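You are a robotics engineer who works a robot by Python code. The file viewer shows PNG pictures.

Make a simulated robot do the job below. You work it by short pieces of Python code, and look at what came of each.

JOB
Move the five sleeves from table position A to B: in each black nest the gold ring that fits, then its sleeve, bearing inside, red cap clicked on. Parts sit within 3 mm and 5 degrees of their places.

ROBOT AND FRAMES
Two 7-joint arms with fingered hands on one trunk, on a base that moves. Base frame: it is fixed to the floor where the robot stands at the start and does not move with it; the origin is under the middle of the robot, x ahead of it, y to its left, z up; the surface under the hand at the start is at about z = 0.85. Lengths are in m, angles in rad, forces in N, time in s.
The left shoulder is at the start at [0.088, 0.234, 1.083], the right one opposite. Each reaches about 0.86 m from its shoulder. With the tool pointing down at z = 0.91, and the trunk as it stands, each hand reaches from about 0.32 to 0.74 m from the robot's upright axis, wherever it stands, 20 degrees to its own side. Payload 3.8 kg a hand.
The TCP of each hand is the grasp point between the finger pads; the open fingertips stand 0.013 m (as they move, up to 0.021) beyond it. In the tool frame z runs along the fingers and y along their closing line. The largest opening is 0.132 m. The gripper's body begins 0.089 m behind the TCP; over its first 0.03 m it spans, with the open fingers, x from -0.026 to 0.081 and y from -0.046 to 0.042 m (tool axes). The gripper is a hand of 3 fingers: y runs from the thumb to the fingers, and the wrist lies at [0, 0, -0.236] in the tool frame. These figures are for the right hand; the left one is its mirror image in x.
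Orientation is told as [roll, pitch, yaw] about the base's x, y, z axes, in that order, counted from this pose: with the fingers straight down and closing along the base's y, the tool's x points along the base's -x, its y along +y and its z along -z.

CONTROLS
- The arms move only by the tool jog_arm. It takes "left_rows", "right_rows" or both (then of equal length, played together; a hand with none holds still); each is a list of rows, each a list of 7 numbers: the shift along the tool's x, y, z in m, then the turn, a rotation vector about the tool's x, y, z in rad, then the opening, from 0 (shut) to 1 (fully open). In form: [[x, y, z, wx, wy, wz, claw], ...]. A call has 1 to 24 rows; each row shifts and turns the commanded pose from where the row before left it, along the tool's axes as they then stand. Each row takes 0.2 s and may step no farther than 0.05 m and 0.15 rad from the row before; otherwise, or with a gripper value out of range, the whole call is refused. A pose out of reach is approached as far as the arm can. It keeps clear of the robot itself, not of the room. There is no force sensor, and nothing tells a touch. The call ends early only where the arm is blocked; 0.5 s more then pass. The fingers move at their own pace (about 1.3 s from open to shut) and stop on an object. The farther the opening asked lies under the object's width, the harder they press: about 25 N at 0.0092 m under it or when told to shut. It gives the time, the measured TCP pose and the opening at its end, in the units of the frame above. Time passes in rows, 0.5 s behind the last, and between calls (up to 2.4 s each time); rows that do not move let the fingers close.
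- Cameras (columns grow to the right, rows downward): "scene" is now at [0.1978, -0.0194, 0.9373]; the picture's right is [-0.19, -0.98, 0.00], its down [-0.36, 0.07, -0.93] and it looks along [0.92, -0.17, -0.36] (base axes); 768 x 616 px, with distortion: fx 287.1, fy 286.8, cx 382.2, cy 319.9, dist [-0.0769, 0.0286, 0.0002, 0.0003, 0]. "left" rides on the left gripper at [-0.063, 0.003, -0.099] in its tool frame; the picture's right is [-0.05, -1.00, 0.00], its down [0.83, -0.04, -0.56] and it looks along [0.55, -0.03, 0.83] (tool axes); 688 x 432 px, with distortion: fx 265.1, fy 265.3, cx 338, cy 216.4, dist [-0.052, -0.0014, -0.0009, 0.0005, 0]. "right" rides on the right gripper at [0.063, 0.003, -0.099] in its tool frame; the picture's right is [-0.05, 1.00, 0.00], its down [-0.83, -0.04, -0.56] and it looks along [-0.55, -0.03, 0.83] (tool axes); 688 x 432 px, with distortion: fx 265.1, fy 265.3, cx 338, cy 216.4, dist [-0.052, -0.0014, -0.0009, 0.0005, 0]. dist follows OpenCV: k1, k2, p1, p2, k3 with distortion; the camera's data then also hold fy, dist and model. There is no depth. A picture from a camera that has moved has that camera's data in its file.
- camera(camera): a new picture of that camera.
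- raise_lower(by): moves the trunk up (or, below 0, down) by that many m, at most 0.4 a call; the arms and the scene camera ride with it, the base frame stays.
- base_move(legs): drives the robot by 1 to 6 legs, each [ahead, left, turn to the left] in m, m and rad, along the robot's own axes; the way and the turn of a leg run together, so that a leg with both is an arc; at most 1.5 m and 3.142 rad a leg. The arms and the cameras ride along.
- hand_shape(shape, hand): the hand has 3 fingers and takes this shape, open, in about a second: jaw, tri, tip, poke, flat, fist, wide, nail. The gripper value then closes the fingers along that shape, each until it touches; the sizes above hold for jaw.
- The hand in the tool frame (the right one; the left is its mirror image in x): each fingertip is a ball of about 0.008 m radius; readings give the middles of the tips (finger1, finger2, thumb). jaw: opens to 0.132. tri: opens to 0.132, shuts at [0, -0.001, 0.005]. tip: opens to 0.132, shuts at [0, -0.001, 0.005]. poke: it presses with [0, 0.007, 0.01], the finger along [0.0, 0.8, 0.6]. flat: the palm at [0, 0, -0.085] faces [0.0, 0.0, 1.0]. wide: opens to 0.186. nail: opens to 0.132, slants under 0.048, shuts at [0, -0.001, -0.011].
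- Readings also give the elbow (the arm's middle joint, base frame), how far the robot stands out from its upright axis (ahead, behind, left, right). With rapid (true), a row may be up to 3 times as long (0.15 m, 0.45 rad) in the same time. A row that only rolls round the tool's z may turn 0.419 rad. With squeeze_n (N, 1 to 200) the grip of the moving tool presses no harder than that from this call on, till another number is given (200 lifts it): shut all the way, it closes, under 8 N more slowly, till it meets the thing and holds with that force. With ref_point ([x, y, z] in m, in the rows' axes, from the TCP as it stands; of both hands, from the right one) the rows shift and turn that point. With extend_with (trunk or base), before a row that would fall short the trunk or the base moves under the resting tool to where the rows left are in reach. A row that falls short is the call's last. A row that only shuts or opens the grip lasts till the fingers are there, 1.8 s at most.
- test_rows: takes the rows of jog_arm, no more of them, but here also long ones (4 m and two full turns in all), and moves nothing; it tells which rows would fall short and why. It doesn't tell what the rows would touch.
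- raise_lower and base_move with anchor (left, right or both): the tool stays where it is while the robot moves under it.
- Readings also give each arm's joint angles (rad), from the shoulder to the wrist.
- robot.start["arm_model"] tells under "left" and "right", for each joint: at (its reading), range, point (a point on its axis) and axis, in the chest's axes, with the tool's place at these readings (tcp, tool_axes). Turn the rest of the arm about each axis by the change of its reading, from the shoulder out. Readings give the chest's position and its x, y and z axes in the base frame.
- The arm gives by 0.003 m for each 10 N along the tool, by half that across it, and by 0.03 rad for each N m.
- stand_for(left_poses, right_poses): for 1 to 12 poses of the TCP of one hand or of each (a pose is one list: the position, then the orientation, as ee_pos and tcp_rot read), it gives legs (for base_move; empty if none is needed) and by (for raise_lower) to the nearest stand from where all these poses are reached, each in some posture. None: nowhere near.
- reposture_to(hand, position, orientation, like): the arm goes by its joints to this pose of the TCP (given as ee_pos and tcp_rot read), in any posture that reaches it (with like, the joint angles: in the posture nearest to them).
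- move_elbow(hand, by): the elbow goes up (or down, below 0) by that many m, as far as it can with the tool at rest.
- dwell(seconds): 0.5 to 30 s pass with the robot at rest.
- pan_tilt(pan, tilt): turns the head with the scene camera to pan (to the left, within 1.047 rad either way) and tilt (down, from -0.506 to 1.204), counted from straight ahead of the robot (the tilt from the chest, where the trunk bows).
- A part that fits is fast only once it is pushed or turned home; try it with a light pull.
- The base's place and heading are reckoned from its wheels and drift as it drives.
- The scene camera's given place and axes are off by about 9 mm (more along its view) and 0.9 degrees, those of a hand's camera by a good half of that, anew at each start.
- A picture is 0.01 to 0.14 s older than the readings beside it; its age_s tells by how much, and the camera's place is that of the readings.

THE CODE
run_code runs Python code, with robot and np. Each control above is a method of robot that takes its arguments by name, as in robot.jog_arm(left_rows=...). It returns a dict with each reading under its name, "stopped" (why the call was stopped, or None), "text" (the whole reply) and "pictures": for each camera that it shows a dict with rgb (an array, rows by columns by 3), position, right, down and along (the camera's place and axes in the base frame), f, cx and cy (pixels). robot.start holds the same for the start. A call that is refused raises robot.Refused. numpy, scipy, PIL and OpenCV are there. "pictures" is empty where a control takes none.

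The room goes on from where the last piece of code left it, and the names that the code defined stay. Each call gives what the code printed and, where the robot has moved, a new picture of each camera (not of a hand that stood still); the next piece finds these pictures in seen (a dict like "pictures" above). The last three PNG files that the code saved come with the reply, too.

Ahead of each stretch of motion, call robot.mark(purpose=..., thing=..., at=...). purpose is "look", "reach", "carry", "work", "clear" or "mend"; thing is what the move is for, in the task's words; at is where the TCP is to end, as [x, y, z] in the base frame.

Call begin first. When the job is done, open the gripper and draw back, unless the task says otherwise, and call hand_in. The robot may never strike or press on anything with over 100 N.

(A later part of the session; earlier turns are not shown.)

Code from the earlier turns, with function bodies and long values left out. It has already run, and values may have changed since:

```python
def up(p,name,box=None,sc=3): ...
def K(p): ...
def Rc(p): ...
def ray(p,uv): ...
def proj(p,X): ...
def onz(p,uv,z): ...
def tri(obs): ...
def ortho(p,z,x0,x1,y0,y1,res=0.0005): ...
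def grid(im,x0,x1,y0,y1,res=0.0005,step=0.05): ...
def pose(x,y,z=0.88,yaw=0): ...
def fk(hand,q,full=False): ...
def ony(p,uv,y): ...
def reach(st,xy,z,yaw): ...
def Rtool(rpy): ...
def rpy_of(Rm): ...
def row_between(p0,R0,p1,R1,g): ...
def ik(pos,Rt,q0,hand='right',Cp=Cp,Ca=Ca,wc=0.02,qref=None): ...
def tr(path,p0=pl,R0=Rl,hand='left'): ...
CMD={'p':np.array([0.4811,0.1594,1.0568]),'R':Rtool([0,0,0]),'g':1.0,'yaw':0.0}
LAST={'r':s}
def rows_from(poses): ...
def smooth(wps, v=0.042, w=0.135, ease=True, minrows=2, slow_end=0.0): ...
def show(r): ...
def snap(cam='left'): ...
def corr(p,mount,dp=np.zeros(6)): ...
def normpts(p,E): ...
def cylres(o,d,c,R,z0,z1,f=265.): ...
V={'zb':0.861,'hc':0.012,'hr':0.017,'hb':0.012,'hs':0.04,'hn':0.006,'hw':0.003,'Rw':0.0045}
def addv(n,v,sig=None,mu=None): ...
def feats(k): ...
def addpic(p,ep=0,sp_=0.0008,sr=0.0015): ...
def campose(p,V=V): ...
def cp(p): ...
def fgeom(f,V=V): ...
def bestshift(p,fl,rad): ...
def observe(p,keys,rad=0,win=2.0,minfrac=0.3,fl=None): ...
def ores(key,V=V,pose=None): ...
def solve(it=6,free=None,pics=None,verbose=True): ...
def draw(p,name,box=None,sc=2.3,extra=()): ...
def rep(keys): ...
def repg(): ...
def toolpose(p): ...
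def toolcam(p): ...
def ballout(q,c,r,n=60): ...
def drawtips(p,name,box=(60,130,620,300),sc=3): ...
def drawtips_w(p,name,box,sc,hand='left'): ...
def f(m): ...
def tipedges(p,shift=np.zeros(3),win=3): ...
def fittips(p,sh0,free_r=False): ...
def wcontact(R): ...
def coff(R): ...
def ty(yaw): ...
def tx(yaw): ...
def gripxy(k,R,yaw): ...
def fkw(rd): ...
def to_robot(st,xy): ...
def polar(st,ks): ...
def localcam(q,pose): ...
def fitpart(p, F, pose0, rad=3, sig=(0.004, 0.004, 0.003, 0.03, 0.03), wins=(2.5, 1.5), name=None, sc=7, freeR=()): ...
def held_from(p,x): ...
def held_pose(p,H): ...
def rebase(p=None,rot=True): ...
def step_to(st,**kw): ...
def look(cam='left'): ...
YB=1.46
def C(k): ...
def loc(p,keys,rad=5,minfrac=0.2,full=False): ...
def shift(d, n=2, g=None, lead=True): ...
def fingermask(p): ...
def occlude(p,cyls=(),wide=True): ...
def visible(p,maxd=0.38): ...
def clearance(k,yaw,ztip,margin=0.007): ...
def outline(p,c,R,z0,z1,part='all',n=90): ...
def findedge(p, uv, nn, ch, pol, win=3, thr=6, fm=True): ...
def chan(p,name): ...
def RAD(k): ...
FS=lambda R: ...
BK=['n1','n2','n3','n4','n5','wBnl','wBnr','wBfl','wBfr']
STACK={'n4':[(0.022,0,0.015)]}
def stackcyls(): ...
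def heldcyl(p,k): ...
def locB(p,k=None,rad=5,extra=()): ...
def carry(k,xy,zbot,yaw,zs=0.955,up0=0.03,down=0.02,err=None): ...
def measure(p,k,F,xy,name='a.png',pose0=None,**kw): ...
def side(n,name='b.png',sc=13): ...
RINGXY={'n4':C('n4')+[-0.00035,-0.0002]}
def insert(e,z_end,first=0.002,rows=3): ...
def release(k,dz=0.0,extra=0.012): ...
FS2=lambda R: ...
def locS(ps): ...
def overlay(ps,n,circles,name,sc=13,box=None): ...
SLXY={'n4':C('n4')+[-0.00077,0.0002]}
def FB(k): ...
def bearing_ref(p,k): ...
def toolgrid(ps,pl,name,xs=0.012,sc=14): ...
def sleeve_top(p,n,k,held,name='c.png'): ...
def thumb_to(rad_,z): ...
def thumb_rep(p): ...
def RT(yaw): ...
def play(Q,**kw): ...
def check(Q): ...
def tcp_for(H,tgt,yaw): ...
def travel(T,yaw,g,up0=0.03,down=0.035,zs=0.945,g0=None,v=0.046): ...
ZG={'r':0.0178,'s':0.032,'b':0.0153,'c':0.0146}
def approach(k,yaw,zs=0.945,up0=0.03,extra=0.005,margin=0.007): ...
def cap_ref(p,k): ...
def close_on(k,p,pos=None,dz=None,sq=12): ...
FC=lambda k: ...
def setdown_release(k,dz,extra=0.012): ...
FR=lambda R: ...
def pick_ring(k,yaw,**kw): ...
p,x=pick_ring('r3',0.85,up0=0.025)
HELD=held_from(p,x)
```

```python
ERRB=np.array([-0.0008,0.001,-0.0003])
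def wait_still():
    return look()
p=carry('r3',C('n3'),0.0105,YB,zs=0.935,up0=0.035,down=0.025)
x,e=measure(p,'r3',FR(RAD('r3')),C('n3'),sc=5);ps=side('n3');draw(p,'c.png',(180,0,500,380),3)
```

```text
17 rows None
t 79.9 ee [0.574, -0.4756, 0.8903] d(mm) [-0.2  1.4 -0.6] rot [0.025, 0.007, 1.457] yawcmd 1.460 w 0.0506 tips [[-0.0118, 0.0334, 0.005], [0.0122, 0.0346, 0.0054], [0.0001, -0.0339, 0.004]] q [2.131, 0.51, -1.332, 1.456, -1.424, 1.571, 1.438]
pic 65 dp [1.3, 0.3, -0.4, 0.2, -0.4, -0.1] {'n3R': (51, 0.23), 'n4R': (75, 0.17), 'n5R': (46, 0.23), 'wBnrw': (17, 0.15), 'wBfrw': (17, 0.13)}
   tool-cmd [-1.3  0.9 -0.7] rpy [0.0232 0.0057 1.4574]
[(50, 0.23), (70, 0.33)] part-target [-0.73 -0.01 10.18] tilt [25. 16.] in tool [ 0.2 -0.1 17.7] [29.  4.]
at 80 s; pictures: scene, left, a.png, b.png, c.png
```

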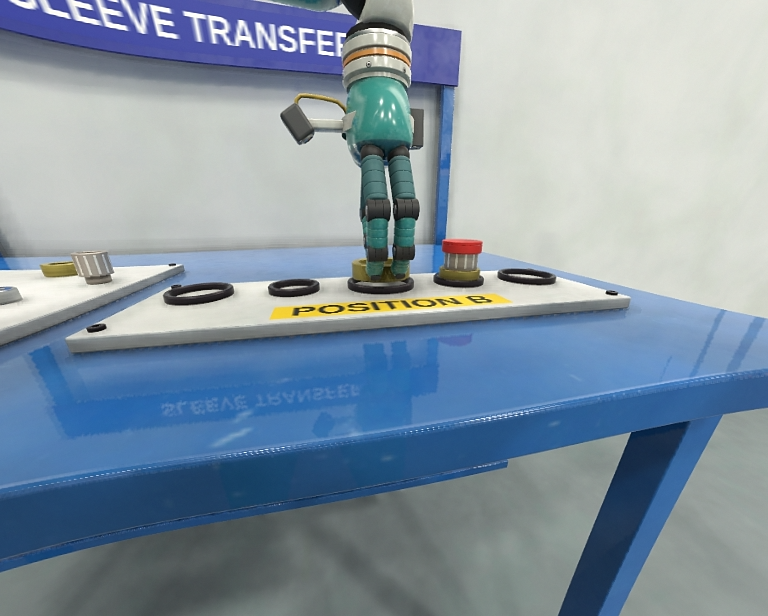

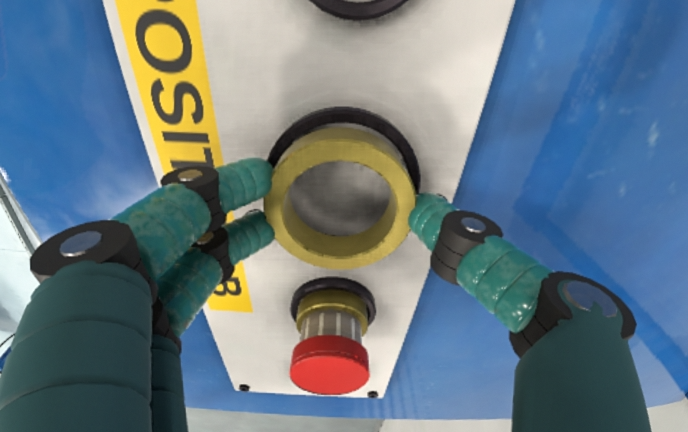

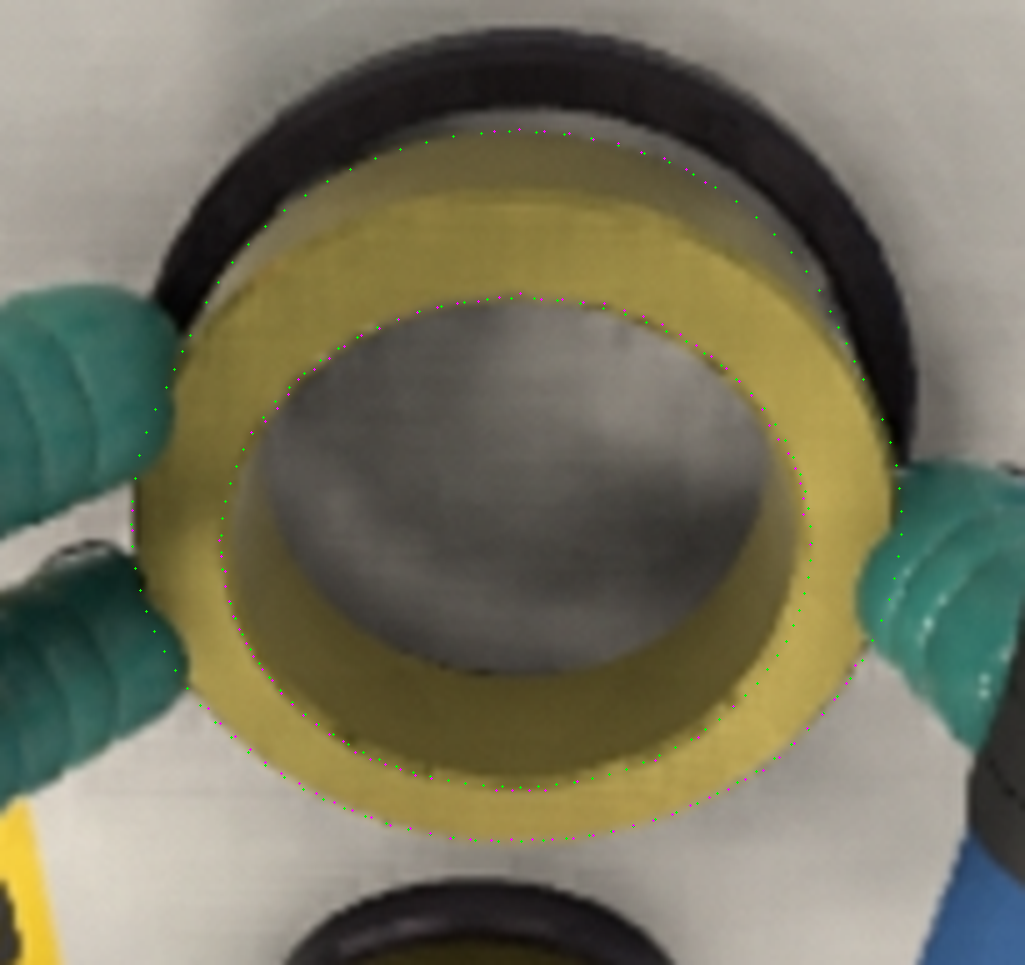

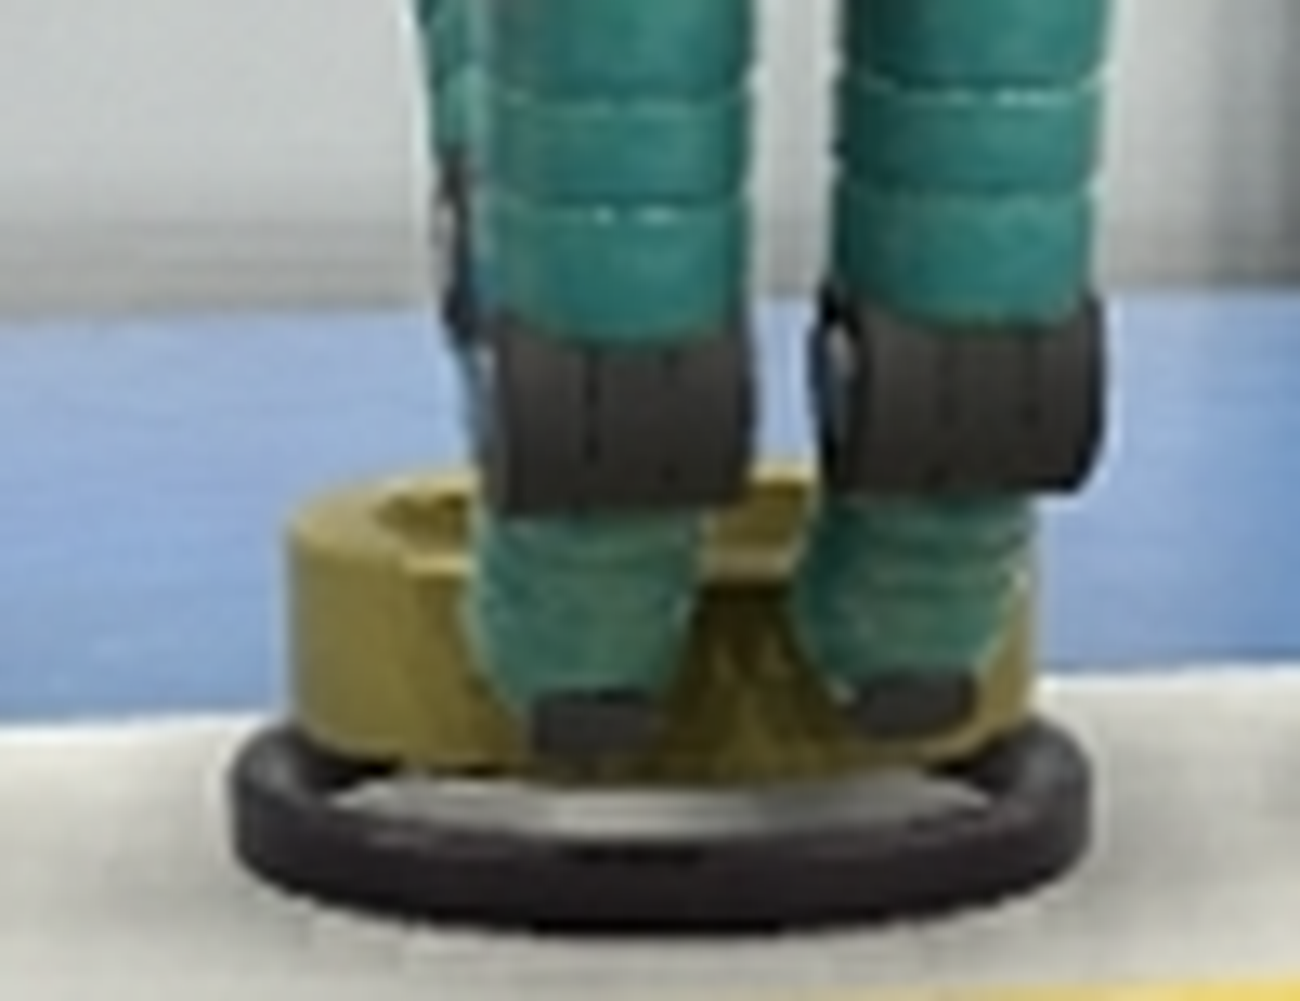

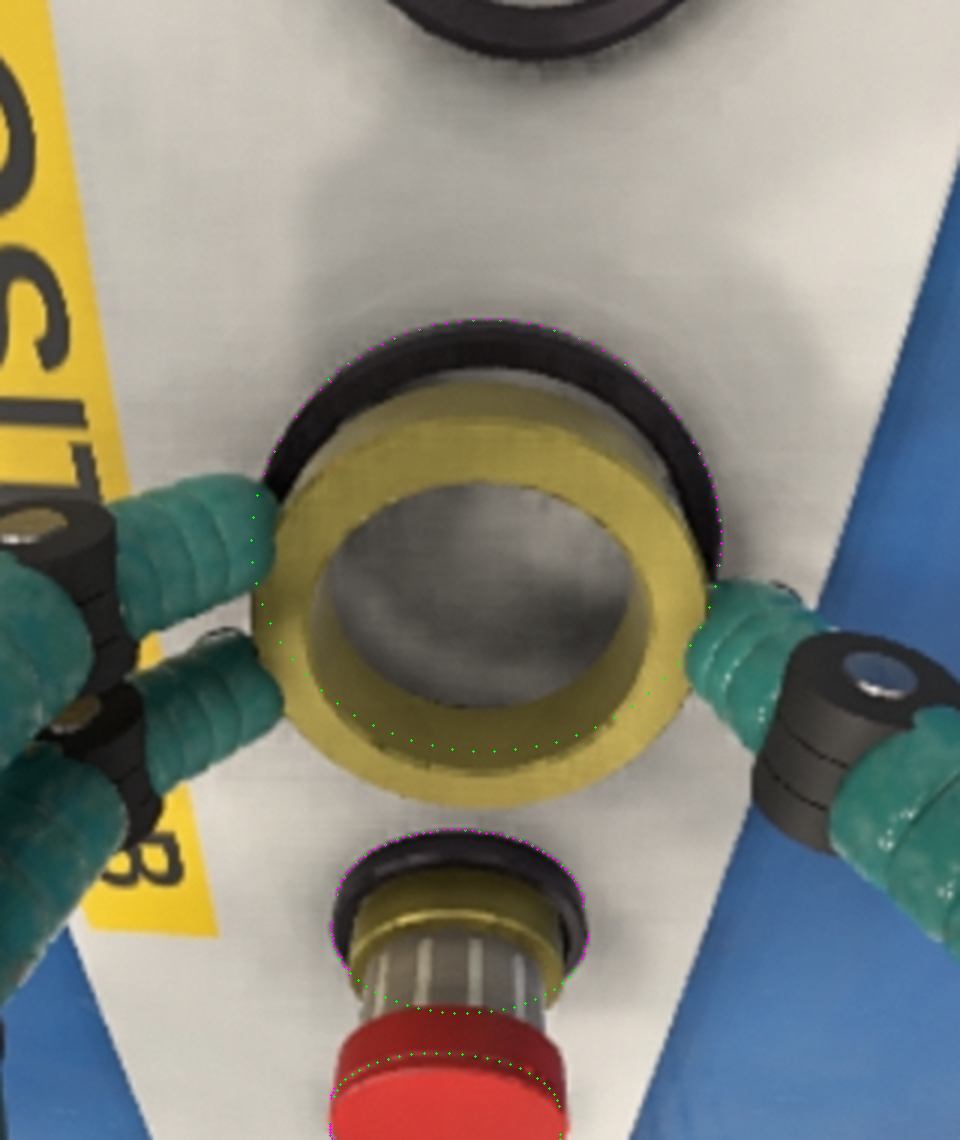

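```python
def locB(p,k=None,rad=5,extra=()):
    q=cp(p);cy=[(c,R+0.0008,max(a,V['zb']+0.0055),b) for c,R,a,b in stackcyls()]+([heldcyl(p,k)] if k else [])
    occlude(p,cy,wide=False);ks=[]
    for b in BK+list(extra):
        u=proj(q,[*C(b),V['zb']+0.004])[0]
        if 0<u[0]<688 and (-150 if b[0]=='n' else 5)<u[1]<425 and (b[0]=='n' or p['_fm2'][int(u[1]),int(u[0])]==0): ks.append(b)
    loc(p,ks,rad=rad,minfrac=0.12);p['_occ']=None
def seat_ring(k,n,e):
    global HELD
    R=RAD(k);r=insert(e,0.0036,first=0.0015,rows=2)
    p=look();locB(p,k);x,e=measure(p,k,FR(R),C(n),sc=5)
    if e[2]<0.0052:
        p=release(k);STACK[n]=[(R,0,0.016)];locB(p);x,e=measure(p,k,FR(R),C(n),pose0=[*C(n),V['zb'],0,0],sc=5)
        RINGXY[n]=x[:2]+0.008*np.array([x[4],-x[3]]);print('released; ring offset',((RINGXY[n]-C(n))*1e3).round(2))
    side(n);return p,x,e
HELD=held_from(p,x);p,x,e=seat_ring('r3','n3',e)
```

```text
t 80.8 ee [0.5741, -0.4755, 0.8853] d(mm) [-0.8  1.5  0.9] rot [0.023, 0.007, 1.457] yawcmd 1.460 w 0.0506 tips [[-0.0111, 0.0341, 0.0049], [0.0122, 0.0346, 0.0054], [0.0001, -0.0339, 0.004]] q [2.122, 0.506, -1.339, 1.45, -1.433, 1.564, 1.433]
pic 67 dp [-0.3, 0.6, -0.2, 2.7, -0.7, 0.6] {'n2R': (22, 0.33), 'n3R': (47, 0.52), 'n4R': (74, 0.3), 'wBnrw': (17, 0.14), 'wBfrw': (14, 0.09)}
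   tool-cmd [-0.8  0.8  1.1] rpy [0.0227 0.0024 1.4579]
[(43, 0.19), (62, 0.34)] part-target [ 0.39 -0.23  5.53] tilt [17. -7.] in tool [ 0.4  0.  17.6] [20. 28.]
at 81 s; pictures: scene, left, a.png, b.png
```

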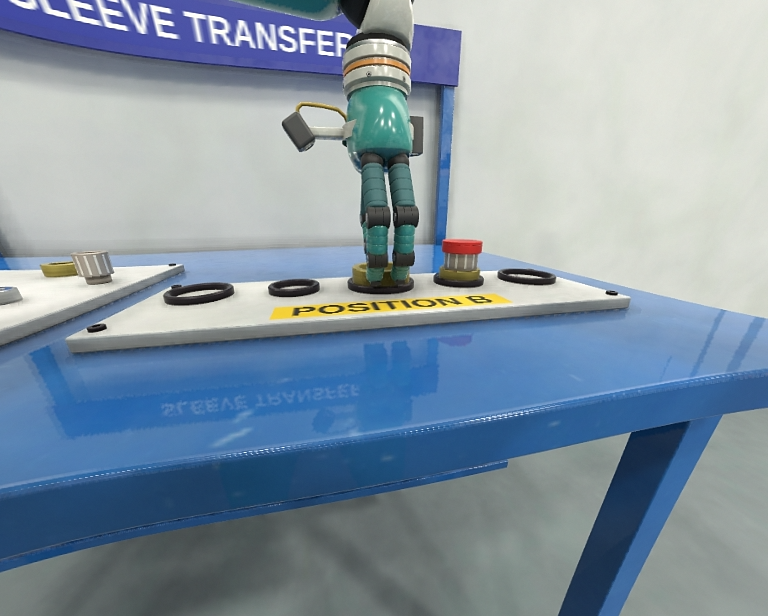

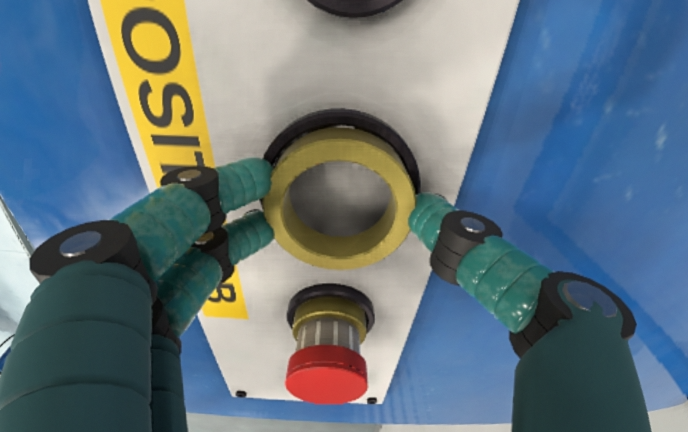

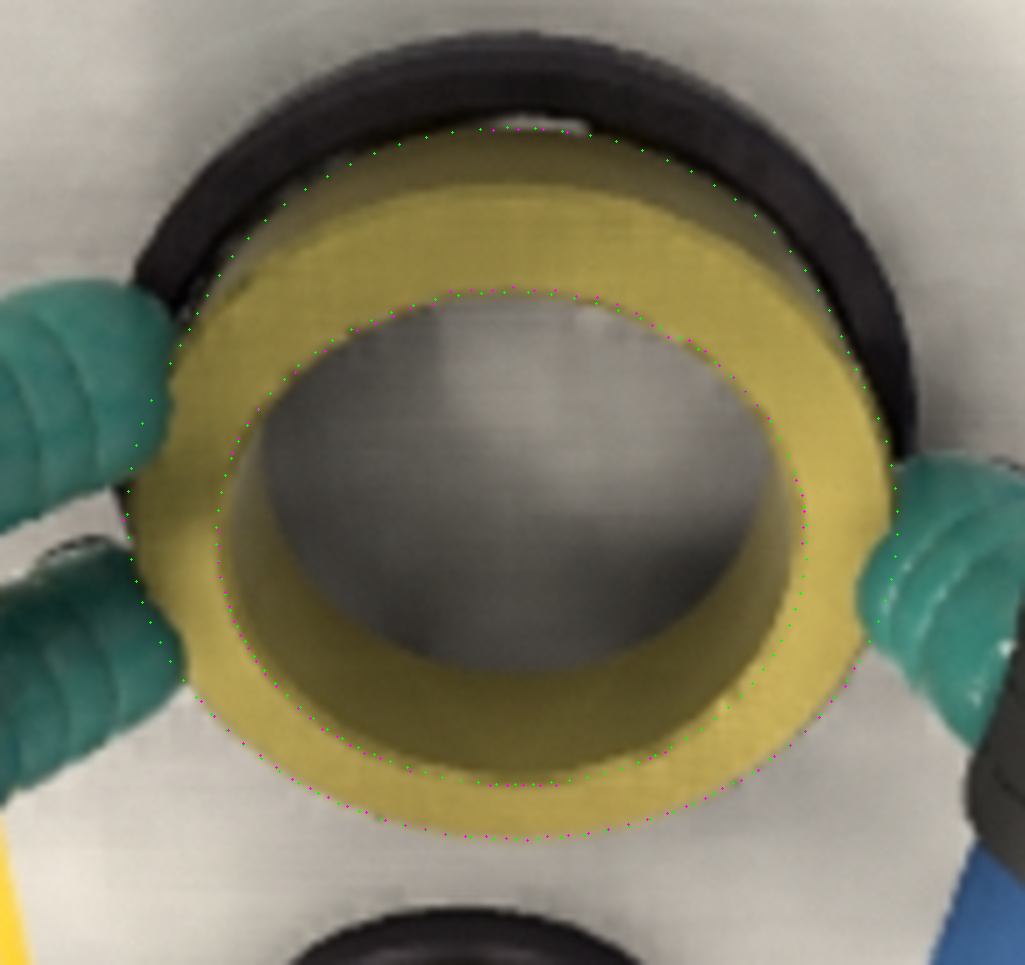

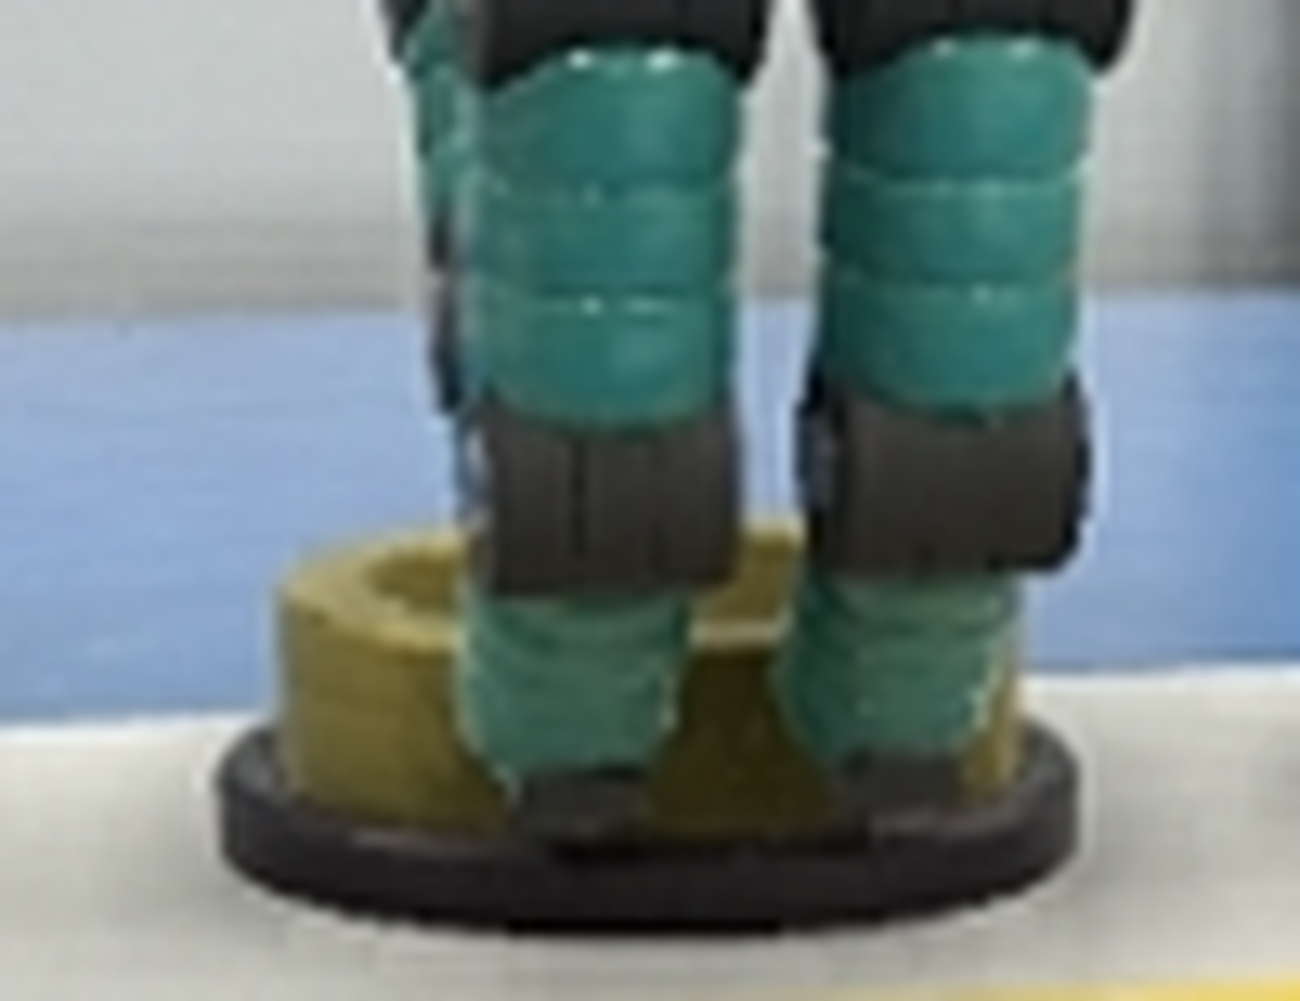

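```python
def settle_look(k,F,xy,**kw):
    p=look();locB(p,k);x,e=measure(p,k,F,xy,**kw);return p,x,e
p,x,e=settle_look('r3',FR(RAD('r3')),C('n3'),sc=5)
r=play(shift([-e[0]*0.6,-e[1]*0.6,-0.002],1))
p,x,e=settle_look('r3',FR(RAD('r3')),C('n3'),sc=5)
def finish_ring(k,n):
    R=RAD(k);p=release(k);STACK[n]=[(R,0,0.016)];p=look();locB(p);x,e=measure(p,k,FR(R),C(n),pose0=[*C(n),V['zb'],0,0],sc=5)
    RINGXY[n]=x[:2]+0.008*np.array([x[4],-x[3]]);print('released; ring offset',((RINGXY[n]-C(n))*1e3).round(2));side(n);return p,x,e
if e[2]<0.005: p,x,e=finish_ring('r3','n3')
else: side('n3')
```

```text
pic 69 dp [-0.3, 0.6, -0.3, 2.5, -0.7, 0.7] {'n2R': (22, 0.31), 'n3R': (47, 0.5), 'n4R': (74, 0.29), 'wBnrw': (17, 0.16), 'wBfrw': (14, 0.1)}
   tool-cmd [-0.8  0.8  1.1] rpy [0.0227 0.0025 1.4579]
[(43, 0.2), (59, 0.34)] part-target [ 0.39 -0.29  5.39] tilt [11. -9.] in tool [ 0.5 -0.  17.7] [14. 30.]
t 81.2 ee [0.5741, -0.4765, 0.8836] d(mm) [-0.6  0.3  1.2] rot [0.023, 0.007, 1.457] yawcmd 1.460 w 0.0504 tips [[-0.0111, 0.0341, 0.0049], [0.0122, 0.0346, 0.0054], [0.0001, -0.0339, 0.004]] q [2.119, 0.506, -1.34, 1.454, -1.435, 1.56, 1.435]
pic 70 dp [-0.6, 0.7, 0.1, 3.9, -0.4, 1.1] {'n2R': (22, 0.39), 'n3R': (46, 0.53), 'n4R': (74, 0.31), 'wBnrw': (17, 0.14), 'wBfrw': (17, 0.09)}
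   tool-cmd [-0.7  0.9  0.8] rpy [0.022  0.0029 1.4578]
[(38, 0.18), (64, 0.36)] part-target [0.23 0.06 2.91] tilt [19.  3.] in tool [ 0.4  0.1 17.9] [21. 17.]
t 82.3 ee [0.5742, -0.4767, 0.8838] d(mm) [-0.5  0.1  1.4] rot [0.025, 0.007, 1.457] yawcmd 1.460 w 0.071 tips [[-0.0114, 0.043, 0.0062], [0.0127, 0.042, 0.0056], [0.0, -0.0435, 0.0036]] q [2.119, 0.506, -1.34, 1.452, -1.435, 1.56, 1.435]
pic 72 dp [-0.5, 0.8, -0.1, 3.6, -0.0, 2.0] {'n2R': (21, 0.38), 'n3R': (67, 0.55), 'n4R': (67, 0.15), 'wBnrw': (11, 0.09), 'wBfrw': (10, 0.14)}
   tool-cmd [-0.6  0.7  0.7] rpy [0.0224 0.0038 1.4586]
[(62, 0.23), (57, 0.32)] part-target [0.36 0.4  0.63] tilt [28. -1.] in tool [-0.1  0.  20.1] [31. 20.]
released; ring offset [0.36 0.18]
at 82 s; pictures: scene, left, a.png, b.png
```

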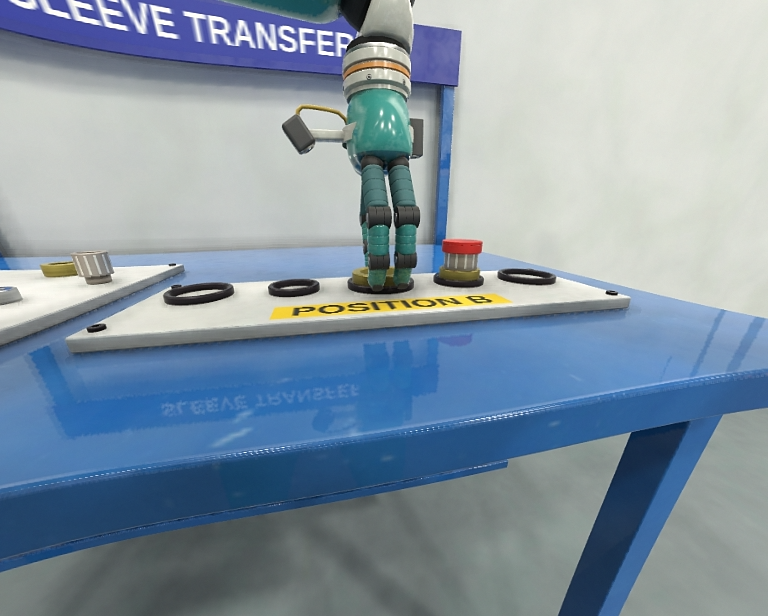

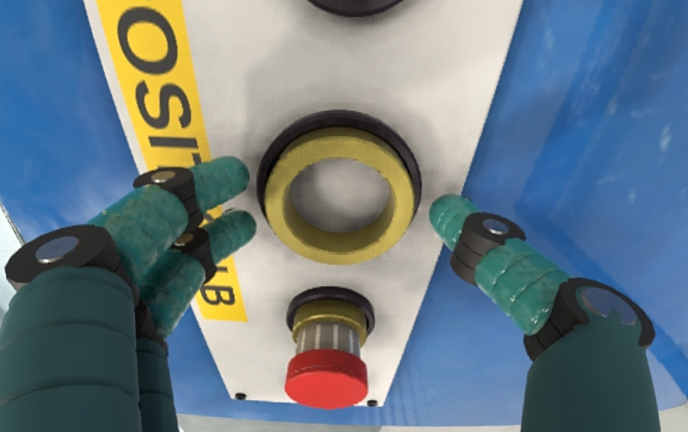

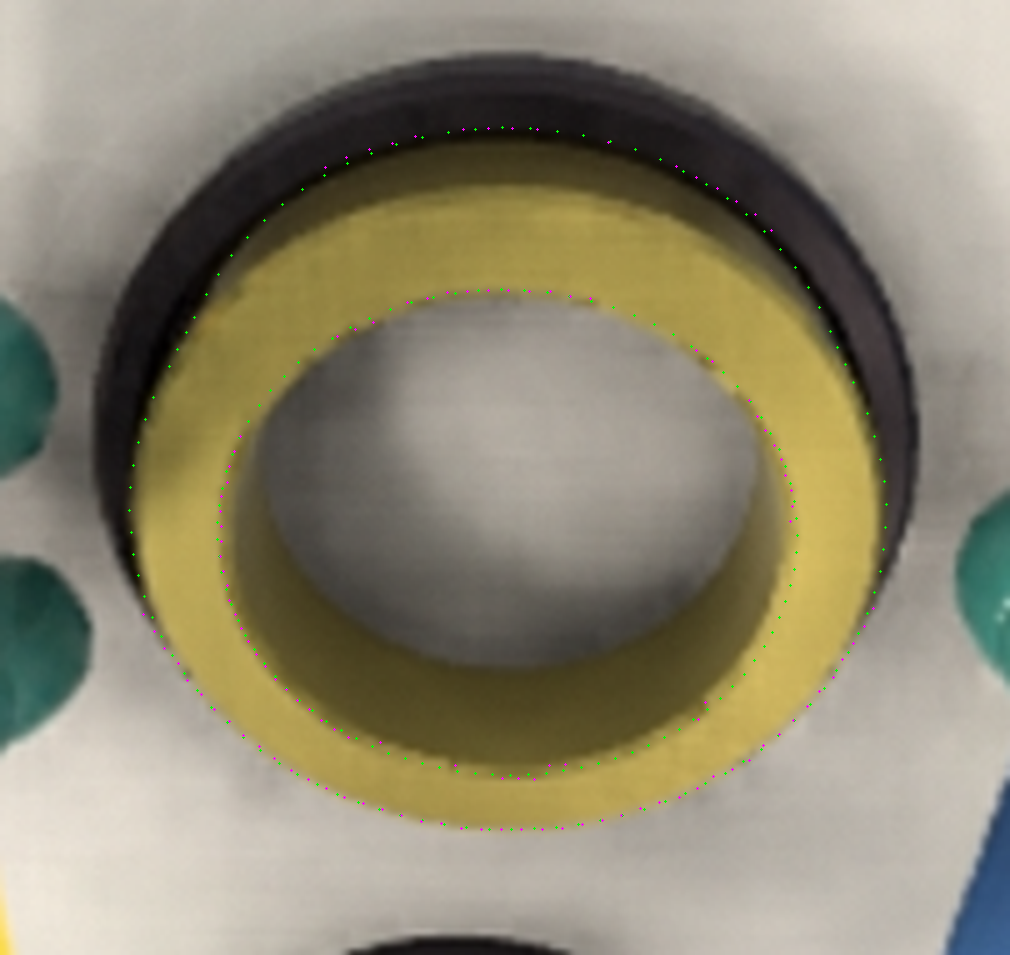

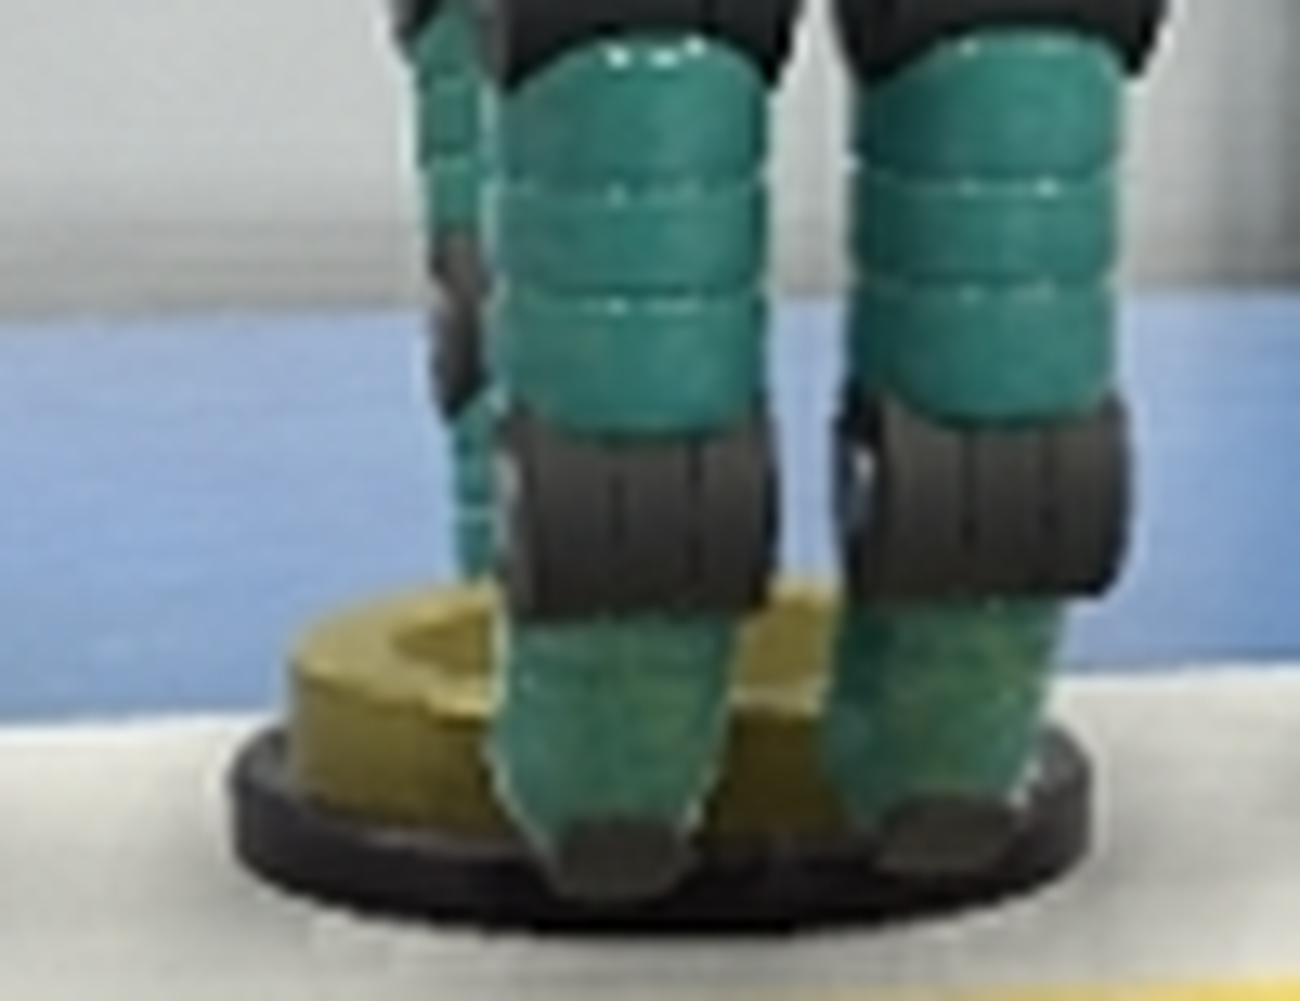

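```python
import inspect
ps=look('scene');pl=look()
from PIL import Image
Image.fromarray(ps['rgb']).resize((1536,1232),Image.LANCZOS).save('a.png');Image.fromarray(pl['rgb']).resize((1376,864),Image.LANCZOS).save('b.png')
```

```text
at 82 s; pictures: a.png, b.png
```

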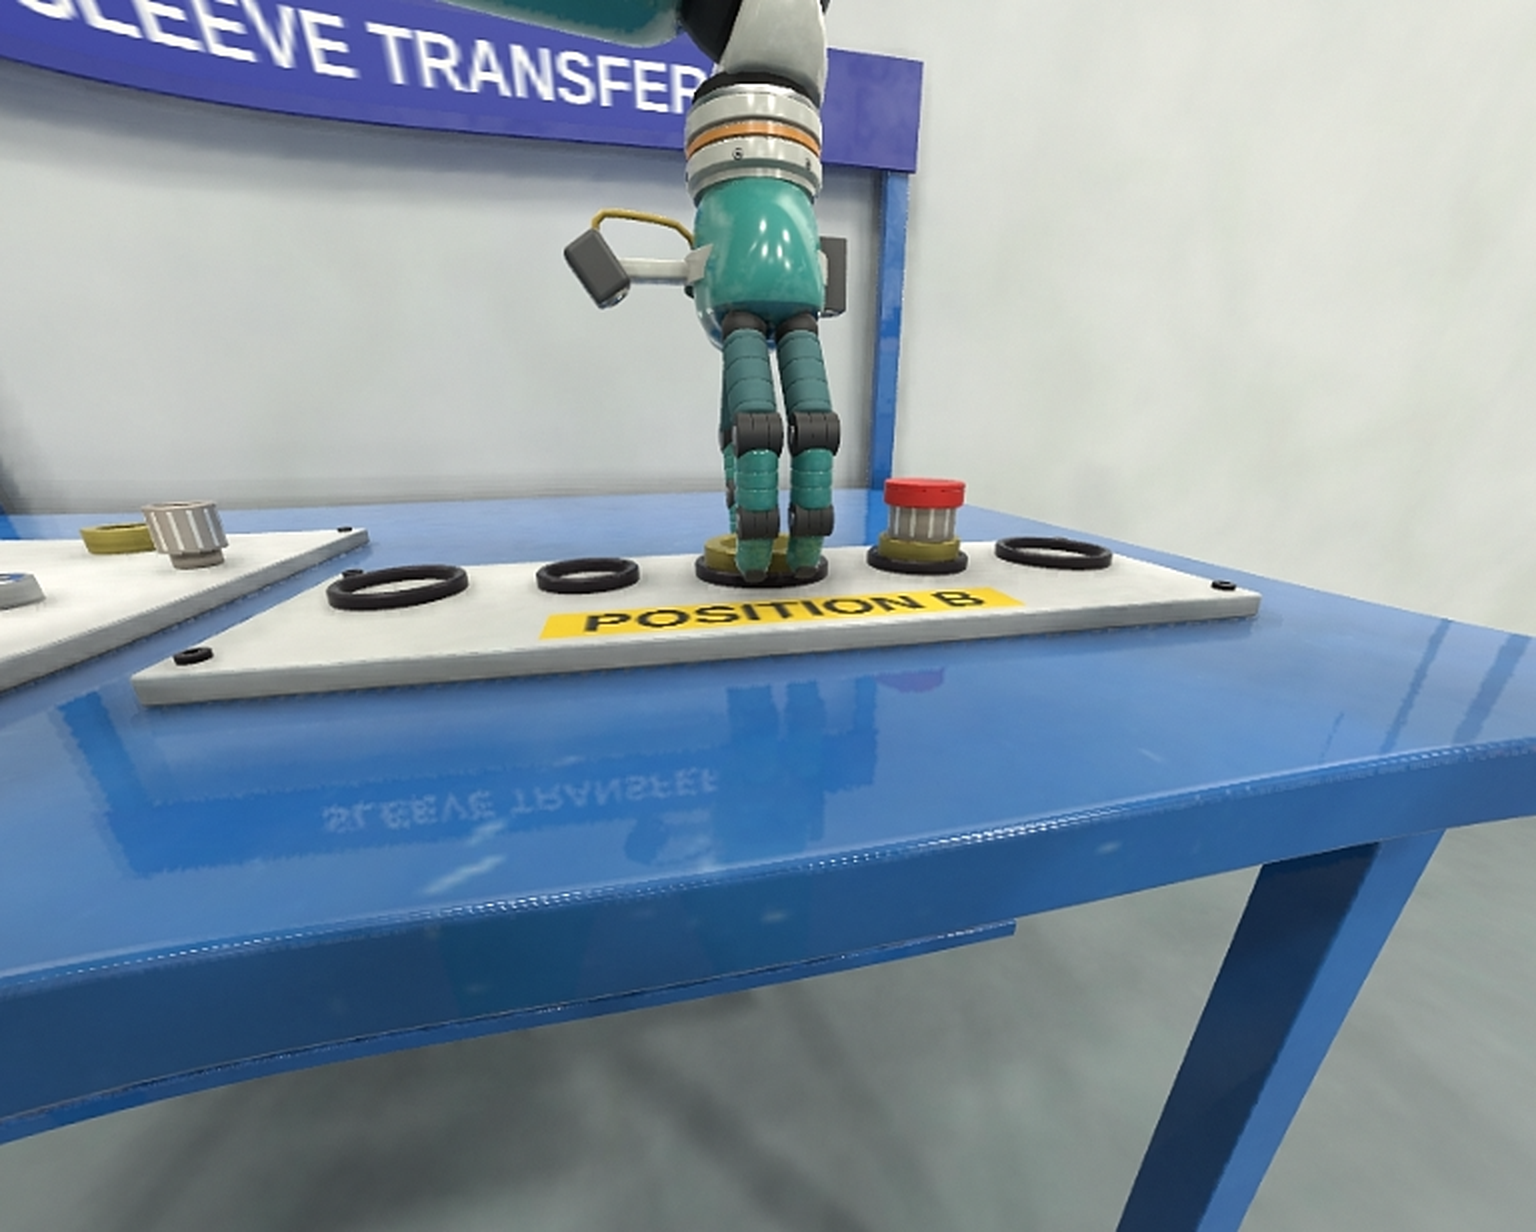

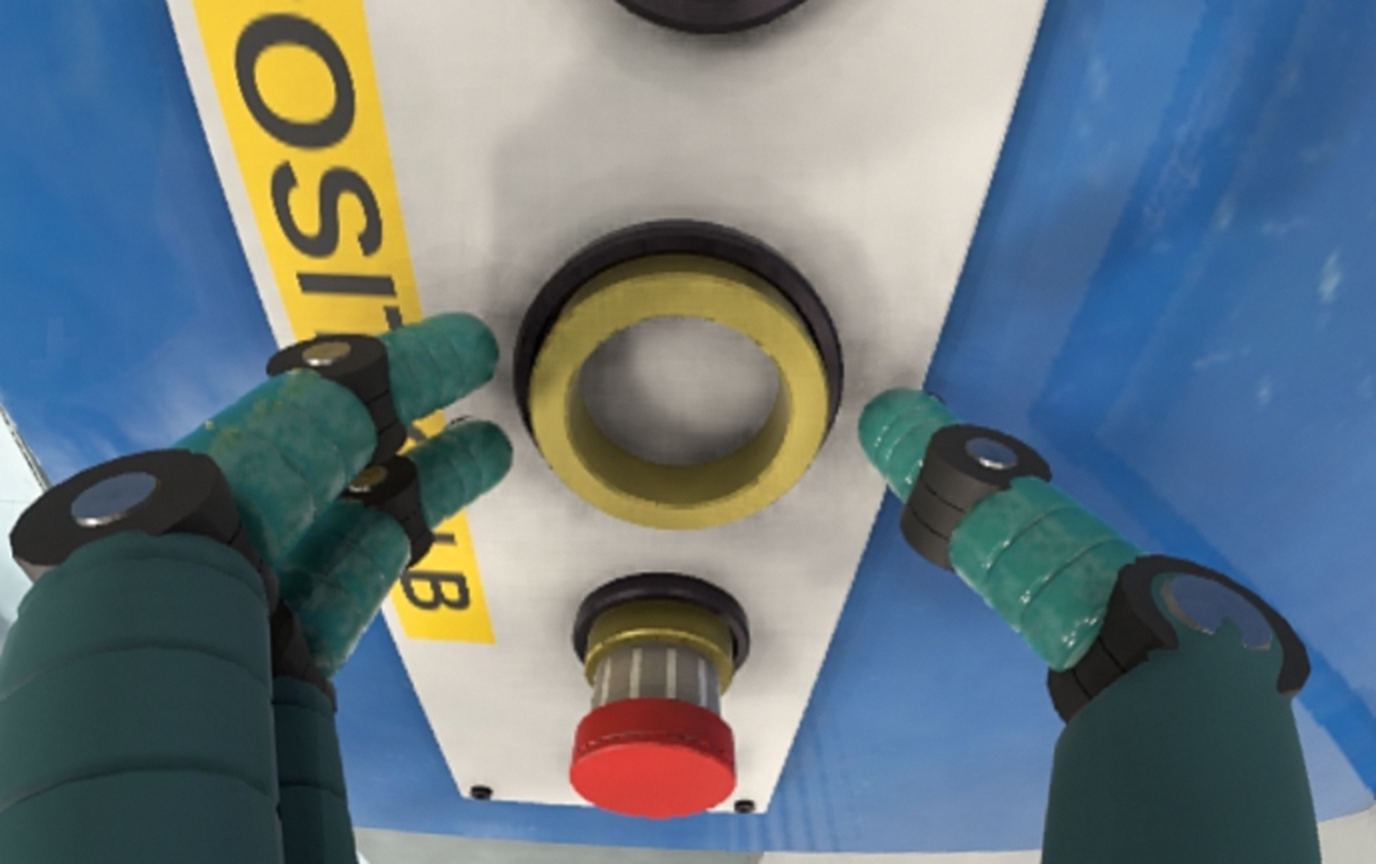

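```python
print([(y,clearance('s1',y,ZG['s']-0.0044)) for y in (0.8,1.1,1.3,1.46,1.8)])
p=approach('s1',1.1,extra=0.002,up0=0.03)
k='s1';x,info=fitpart(p,FS(RAD(k)),[*C(k),V['zb'],0,0],sig=(.004,.004,.0003,.01,.01),rad=2,name='a.png');print((x*1e3).round(1),info,(C(k)*1e3).round(1))
```

```text
[(0.8, (0.0336, 'b3')), (1.1, (0.0288, 's3')), (1.3, (0.0175, 's3')), (1.46, (0.0095, 's3')), (1.8, (0.0002, 's3'))]
clearance (0.0288, 's3')
18 rows None
t 86.2 ee [0.5219, 0.0234, 0.8945] d(mm) [ 0.8  2.3 -2.5] rot [0.018, 0.003, 1.099] yawcmd 1.100 w 0.0653 tips [[-0.0119, 0.0405, 0.0059], [0.0114, 0.04, 0.0056], [-0.0002, -0.0407, 0.0041]] q [1.689, 2.079, -1.25, 2.211, -1.285, 1.398, 0.216]
pic 76 dp [-0.5, 0.7, -0.4, -0.7, 3.9, 0.7] {'c4R': (70, 0.15), 'b3R': (120, 0.44), 'b3i': (88, 0.49), 's1R': (80, 0.76), 's2R': (110, 0.41), 's3R': (66, 0.63), 'wAnrw': (18, 0.14), 'wBnlw': (16, 0.1)}
   tool-cmd [-0.7  0.9 -1.4] rpy [0.0209 0.0034 1.0972]
part in tool [-0.1 -0.6 33.3] tool above board 33.3
[520.6  22.1 862.1   1.9   2.8] [(70, 0.36), (31, 0.31), (43, 0.3)] [520.2  22.1]
at 86 s; pictures: scene, left, a.png
```

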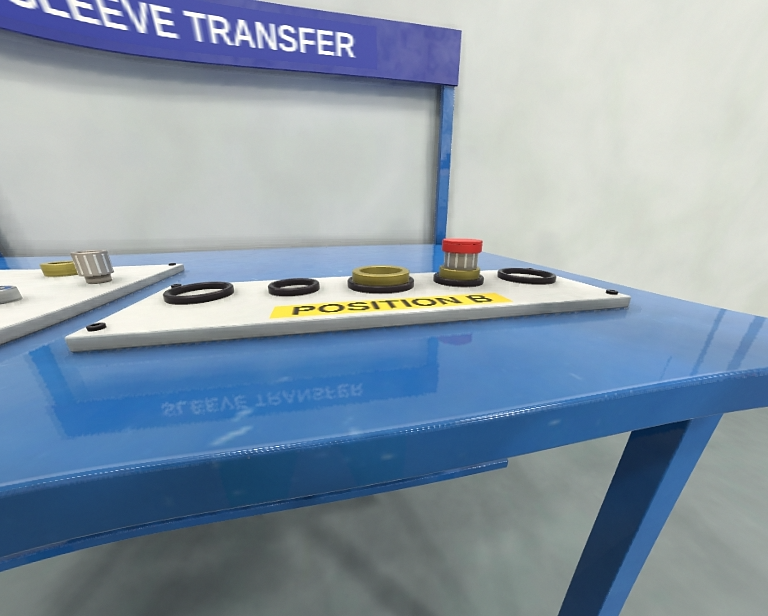

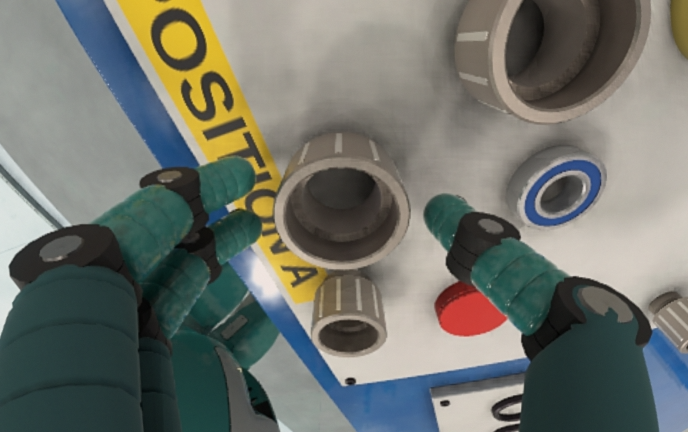

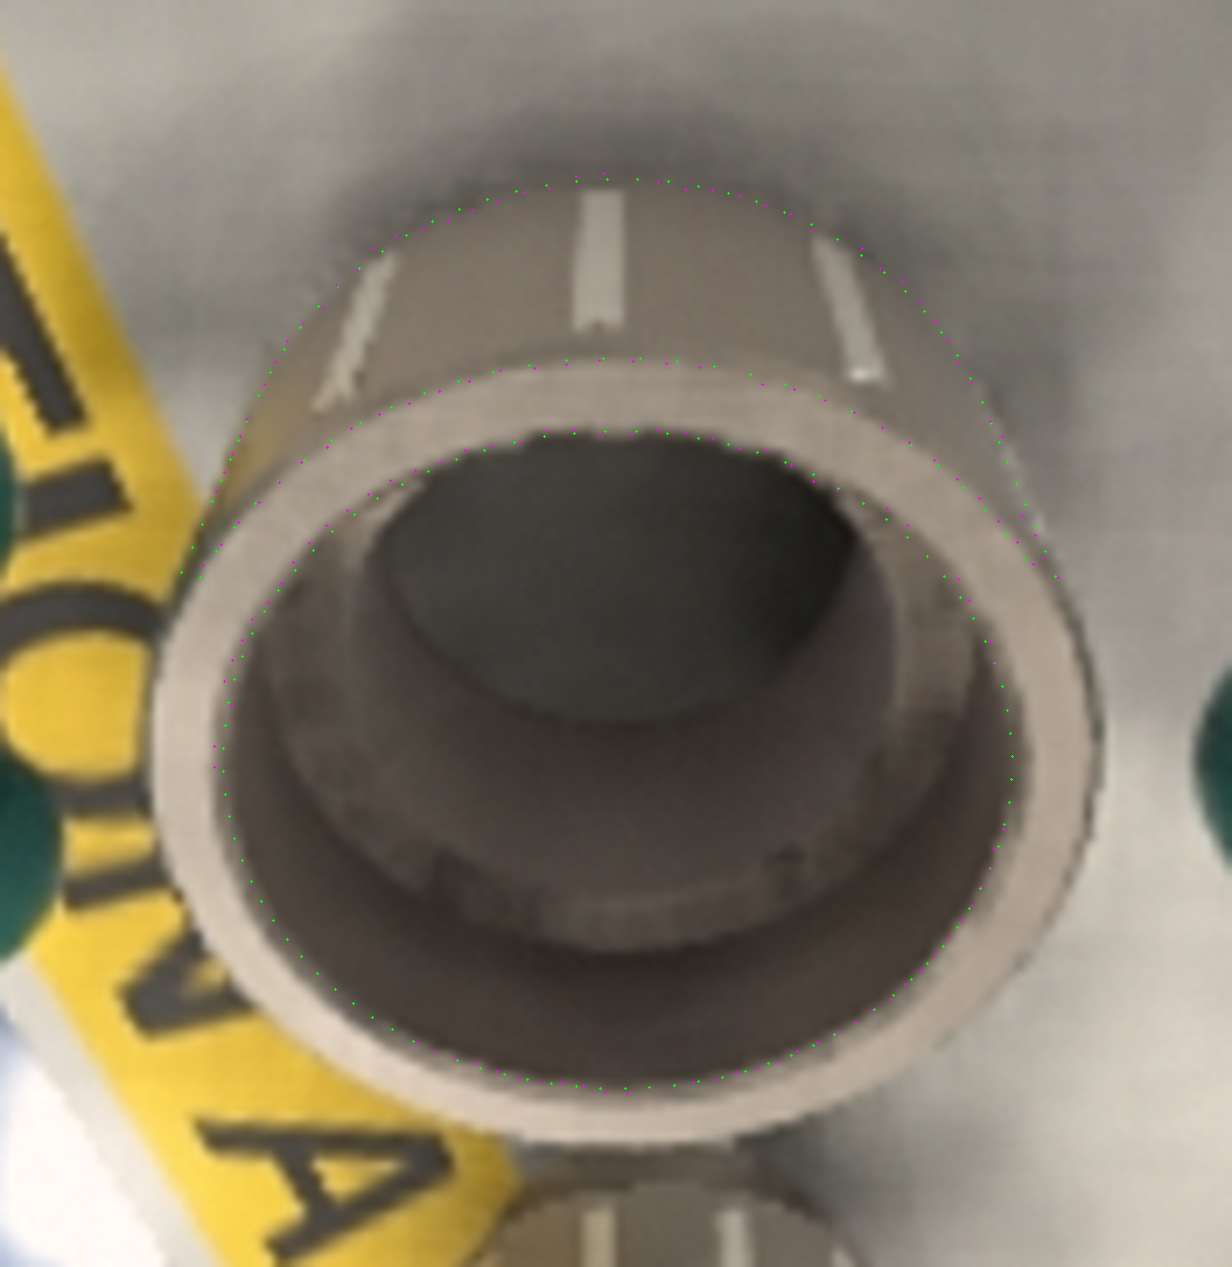

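```python
k='s1';n='n3'
p=close_on(k,p,sq=12)
x,e=measure(p,k,FS(RAD(k)),C(k),pose0=[*C(k),V['zb'],0,0],name='b.png');HELD=held_from(p,x)
assert abs(LAST['r']['left_gripper_width']-0.0455)<0.006 if 'left_gripper_width' in LAST['r'] else True
assert np.linalg.norm(e[:2])<0.003 and np.abs(x[3:5]).max()<0.04
p=carry(k,RINGXY[n],0.0225,YB,zs=0.96,up0=0.04,down=0.02)
x,e=measure(p,k,FS(RAD(k)),RINGXY[n]);side(n);
```

```text
correction [ 0.4 -0.2 -1.3]
t 87.7 ee [0.5208, 0.0237, 0.8941] d(mm) [-0.7  2.8 -1.7] rot [0.018, 0.003, 1.099] yawcmd 1.100 w 0.0433 tips [[-0.0118, 0.0306, 0.0048], [0.0119, 0.0315, 0.0059], [0.0005, -0.031, 0.0045]] q [1.686, 2.079, -1.251, 2.208, -1.286, 1.395, 0.213]
expected width 0.0444
pic 77 dp [0.8, -0.0, -0.5, 0.4, 2.7, -1.1] {'b3R': (120, 0.41), 'b3i': (88, 0.57), 's2R': (112, 0.32), 's3R': (70, 0.41), 'wAnrw': (18, 0.24), 'wBnlw': (16, 0.1)}
   tool-cmd [-0.8  2.3 -1.4] rpy [0.0195 0.004  1.0965]
tool above board 32.0
[(91, 0.32), (27, 0.26), (26, 0.41)] part-target [-0.97  1.89  1.21] tilt [23. 28.] in tool [-0.2  1.  30.9] [ 12. -16.]
19 rows None
t 91.9 ee [0.5764, -0.4748, 0.915] d(mm) [ 0.4  2.7 -1. ] rot [0.021, -0.001, 1.458] yawcmd 1.460 w 0.0425 tips [[-0.012, 0.0297, 0.0047], [0.012, 0.0306, 0.0058], [-0.0003, -0.0295, 0.0043]] q [2.157, 0.51, -1.302, 1.426, -1.403, 1.621, 1.422]
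pic 78 dp [0.4, -0.4, 0.7, 1.4, 0.2, 1.5] {'n2R': (33, 0.36), 'n3R': (58, 0.52), 'n4R': (32, 0.13), 'n5R': (67, 0.19), 'wBnrw': (16, 0.22), 'wBfrw': (16, 0.22)}
   tool-cmd [-0.2  2.5  0.1] rpy [ 0.0201 -0.0032  1.457 ]
[(83, 0.31), (9, 0.31), (1, 1.47)] part-target [-0.02  1.81 23.25] tilt [18. 38.] in tool [-0.3  1.7 30.6] [ 10. -20.]
at 92 s; pictures: scene, left, a.png, b.png
```

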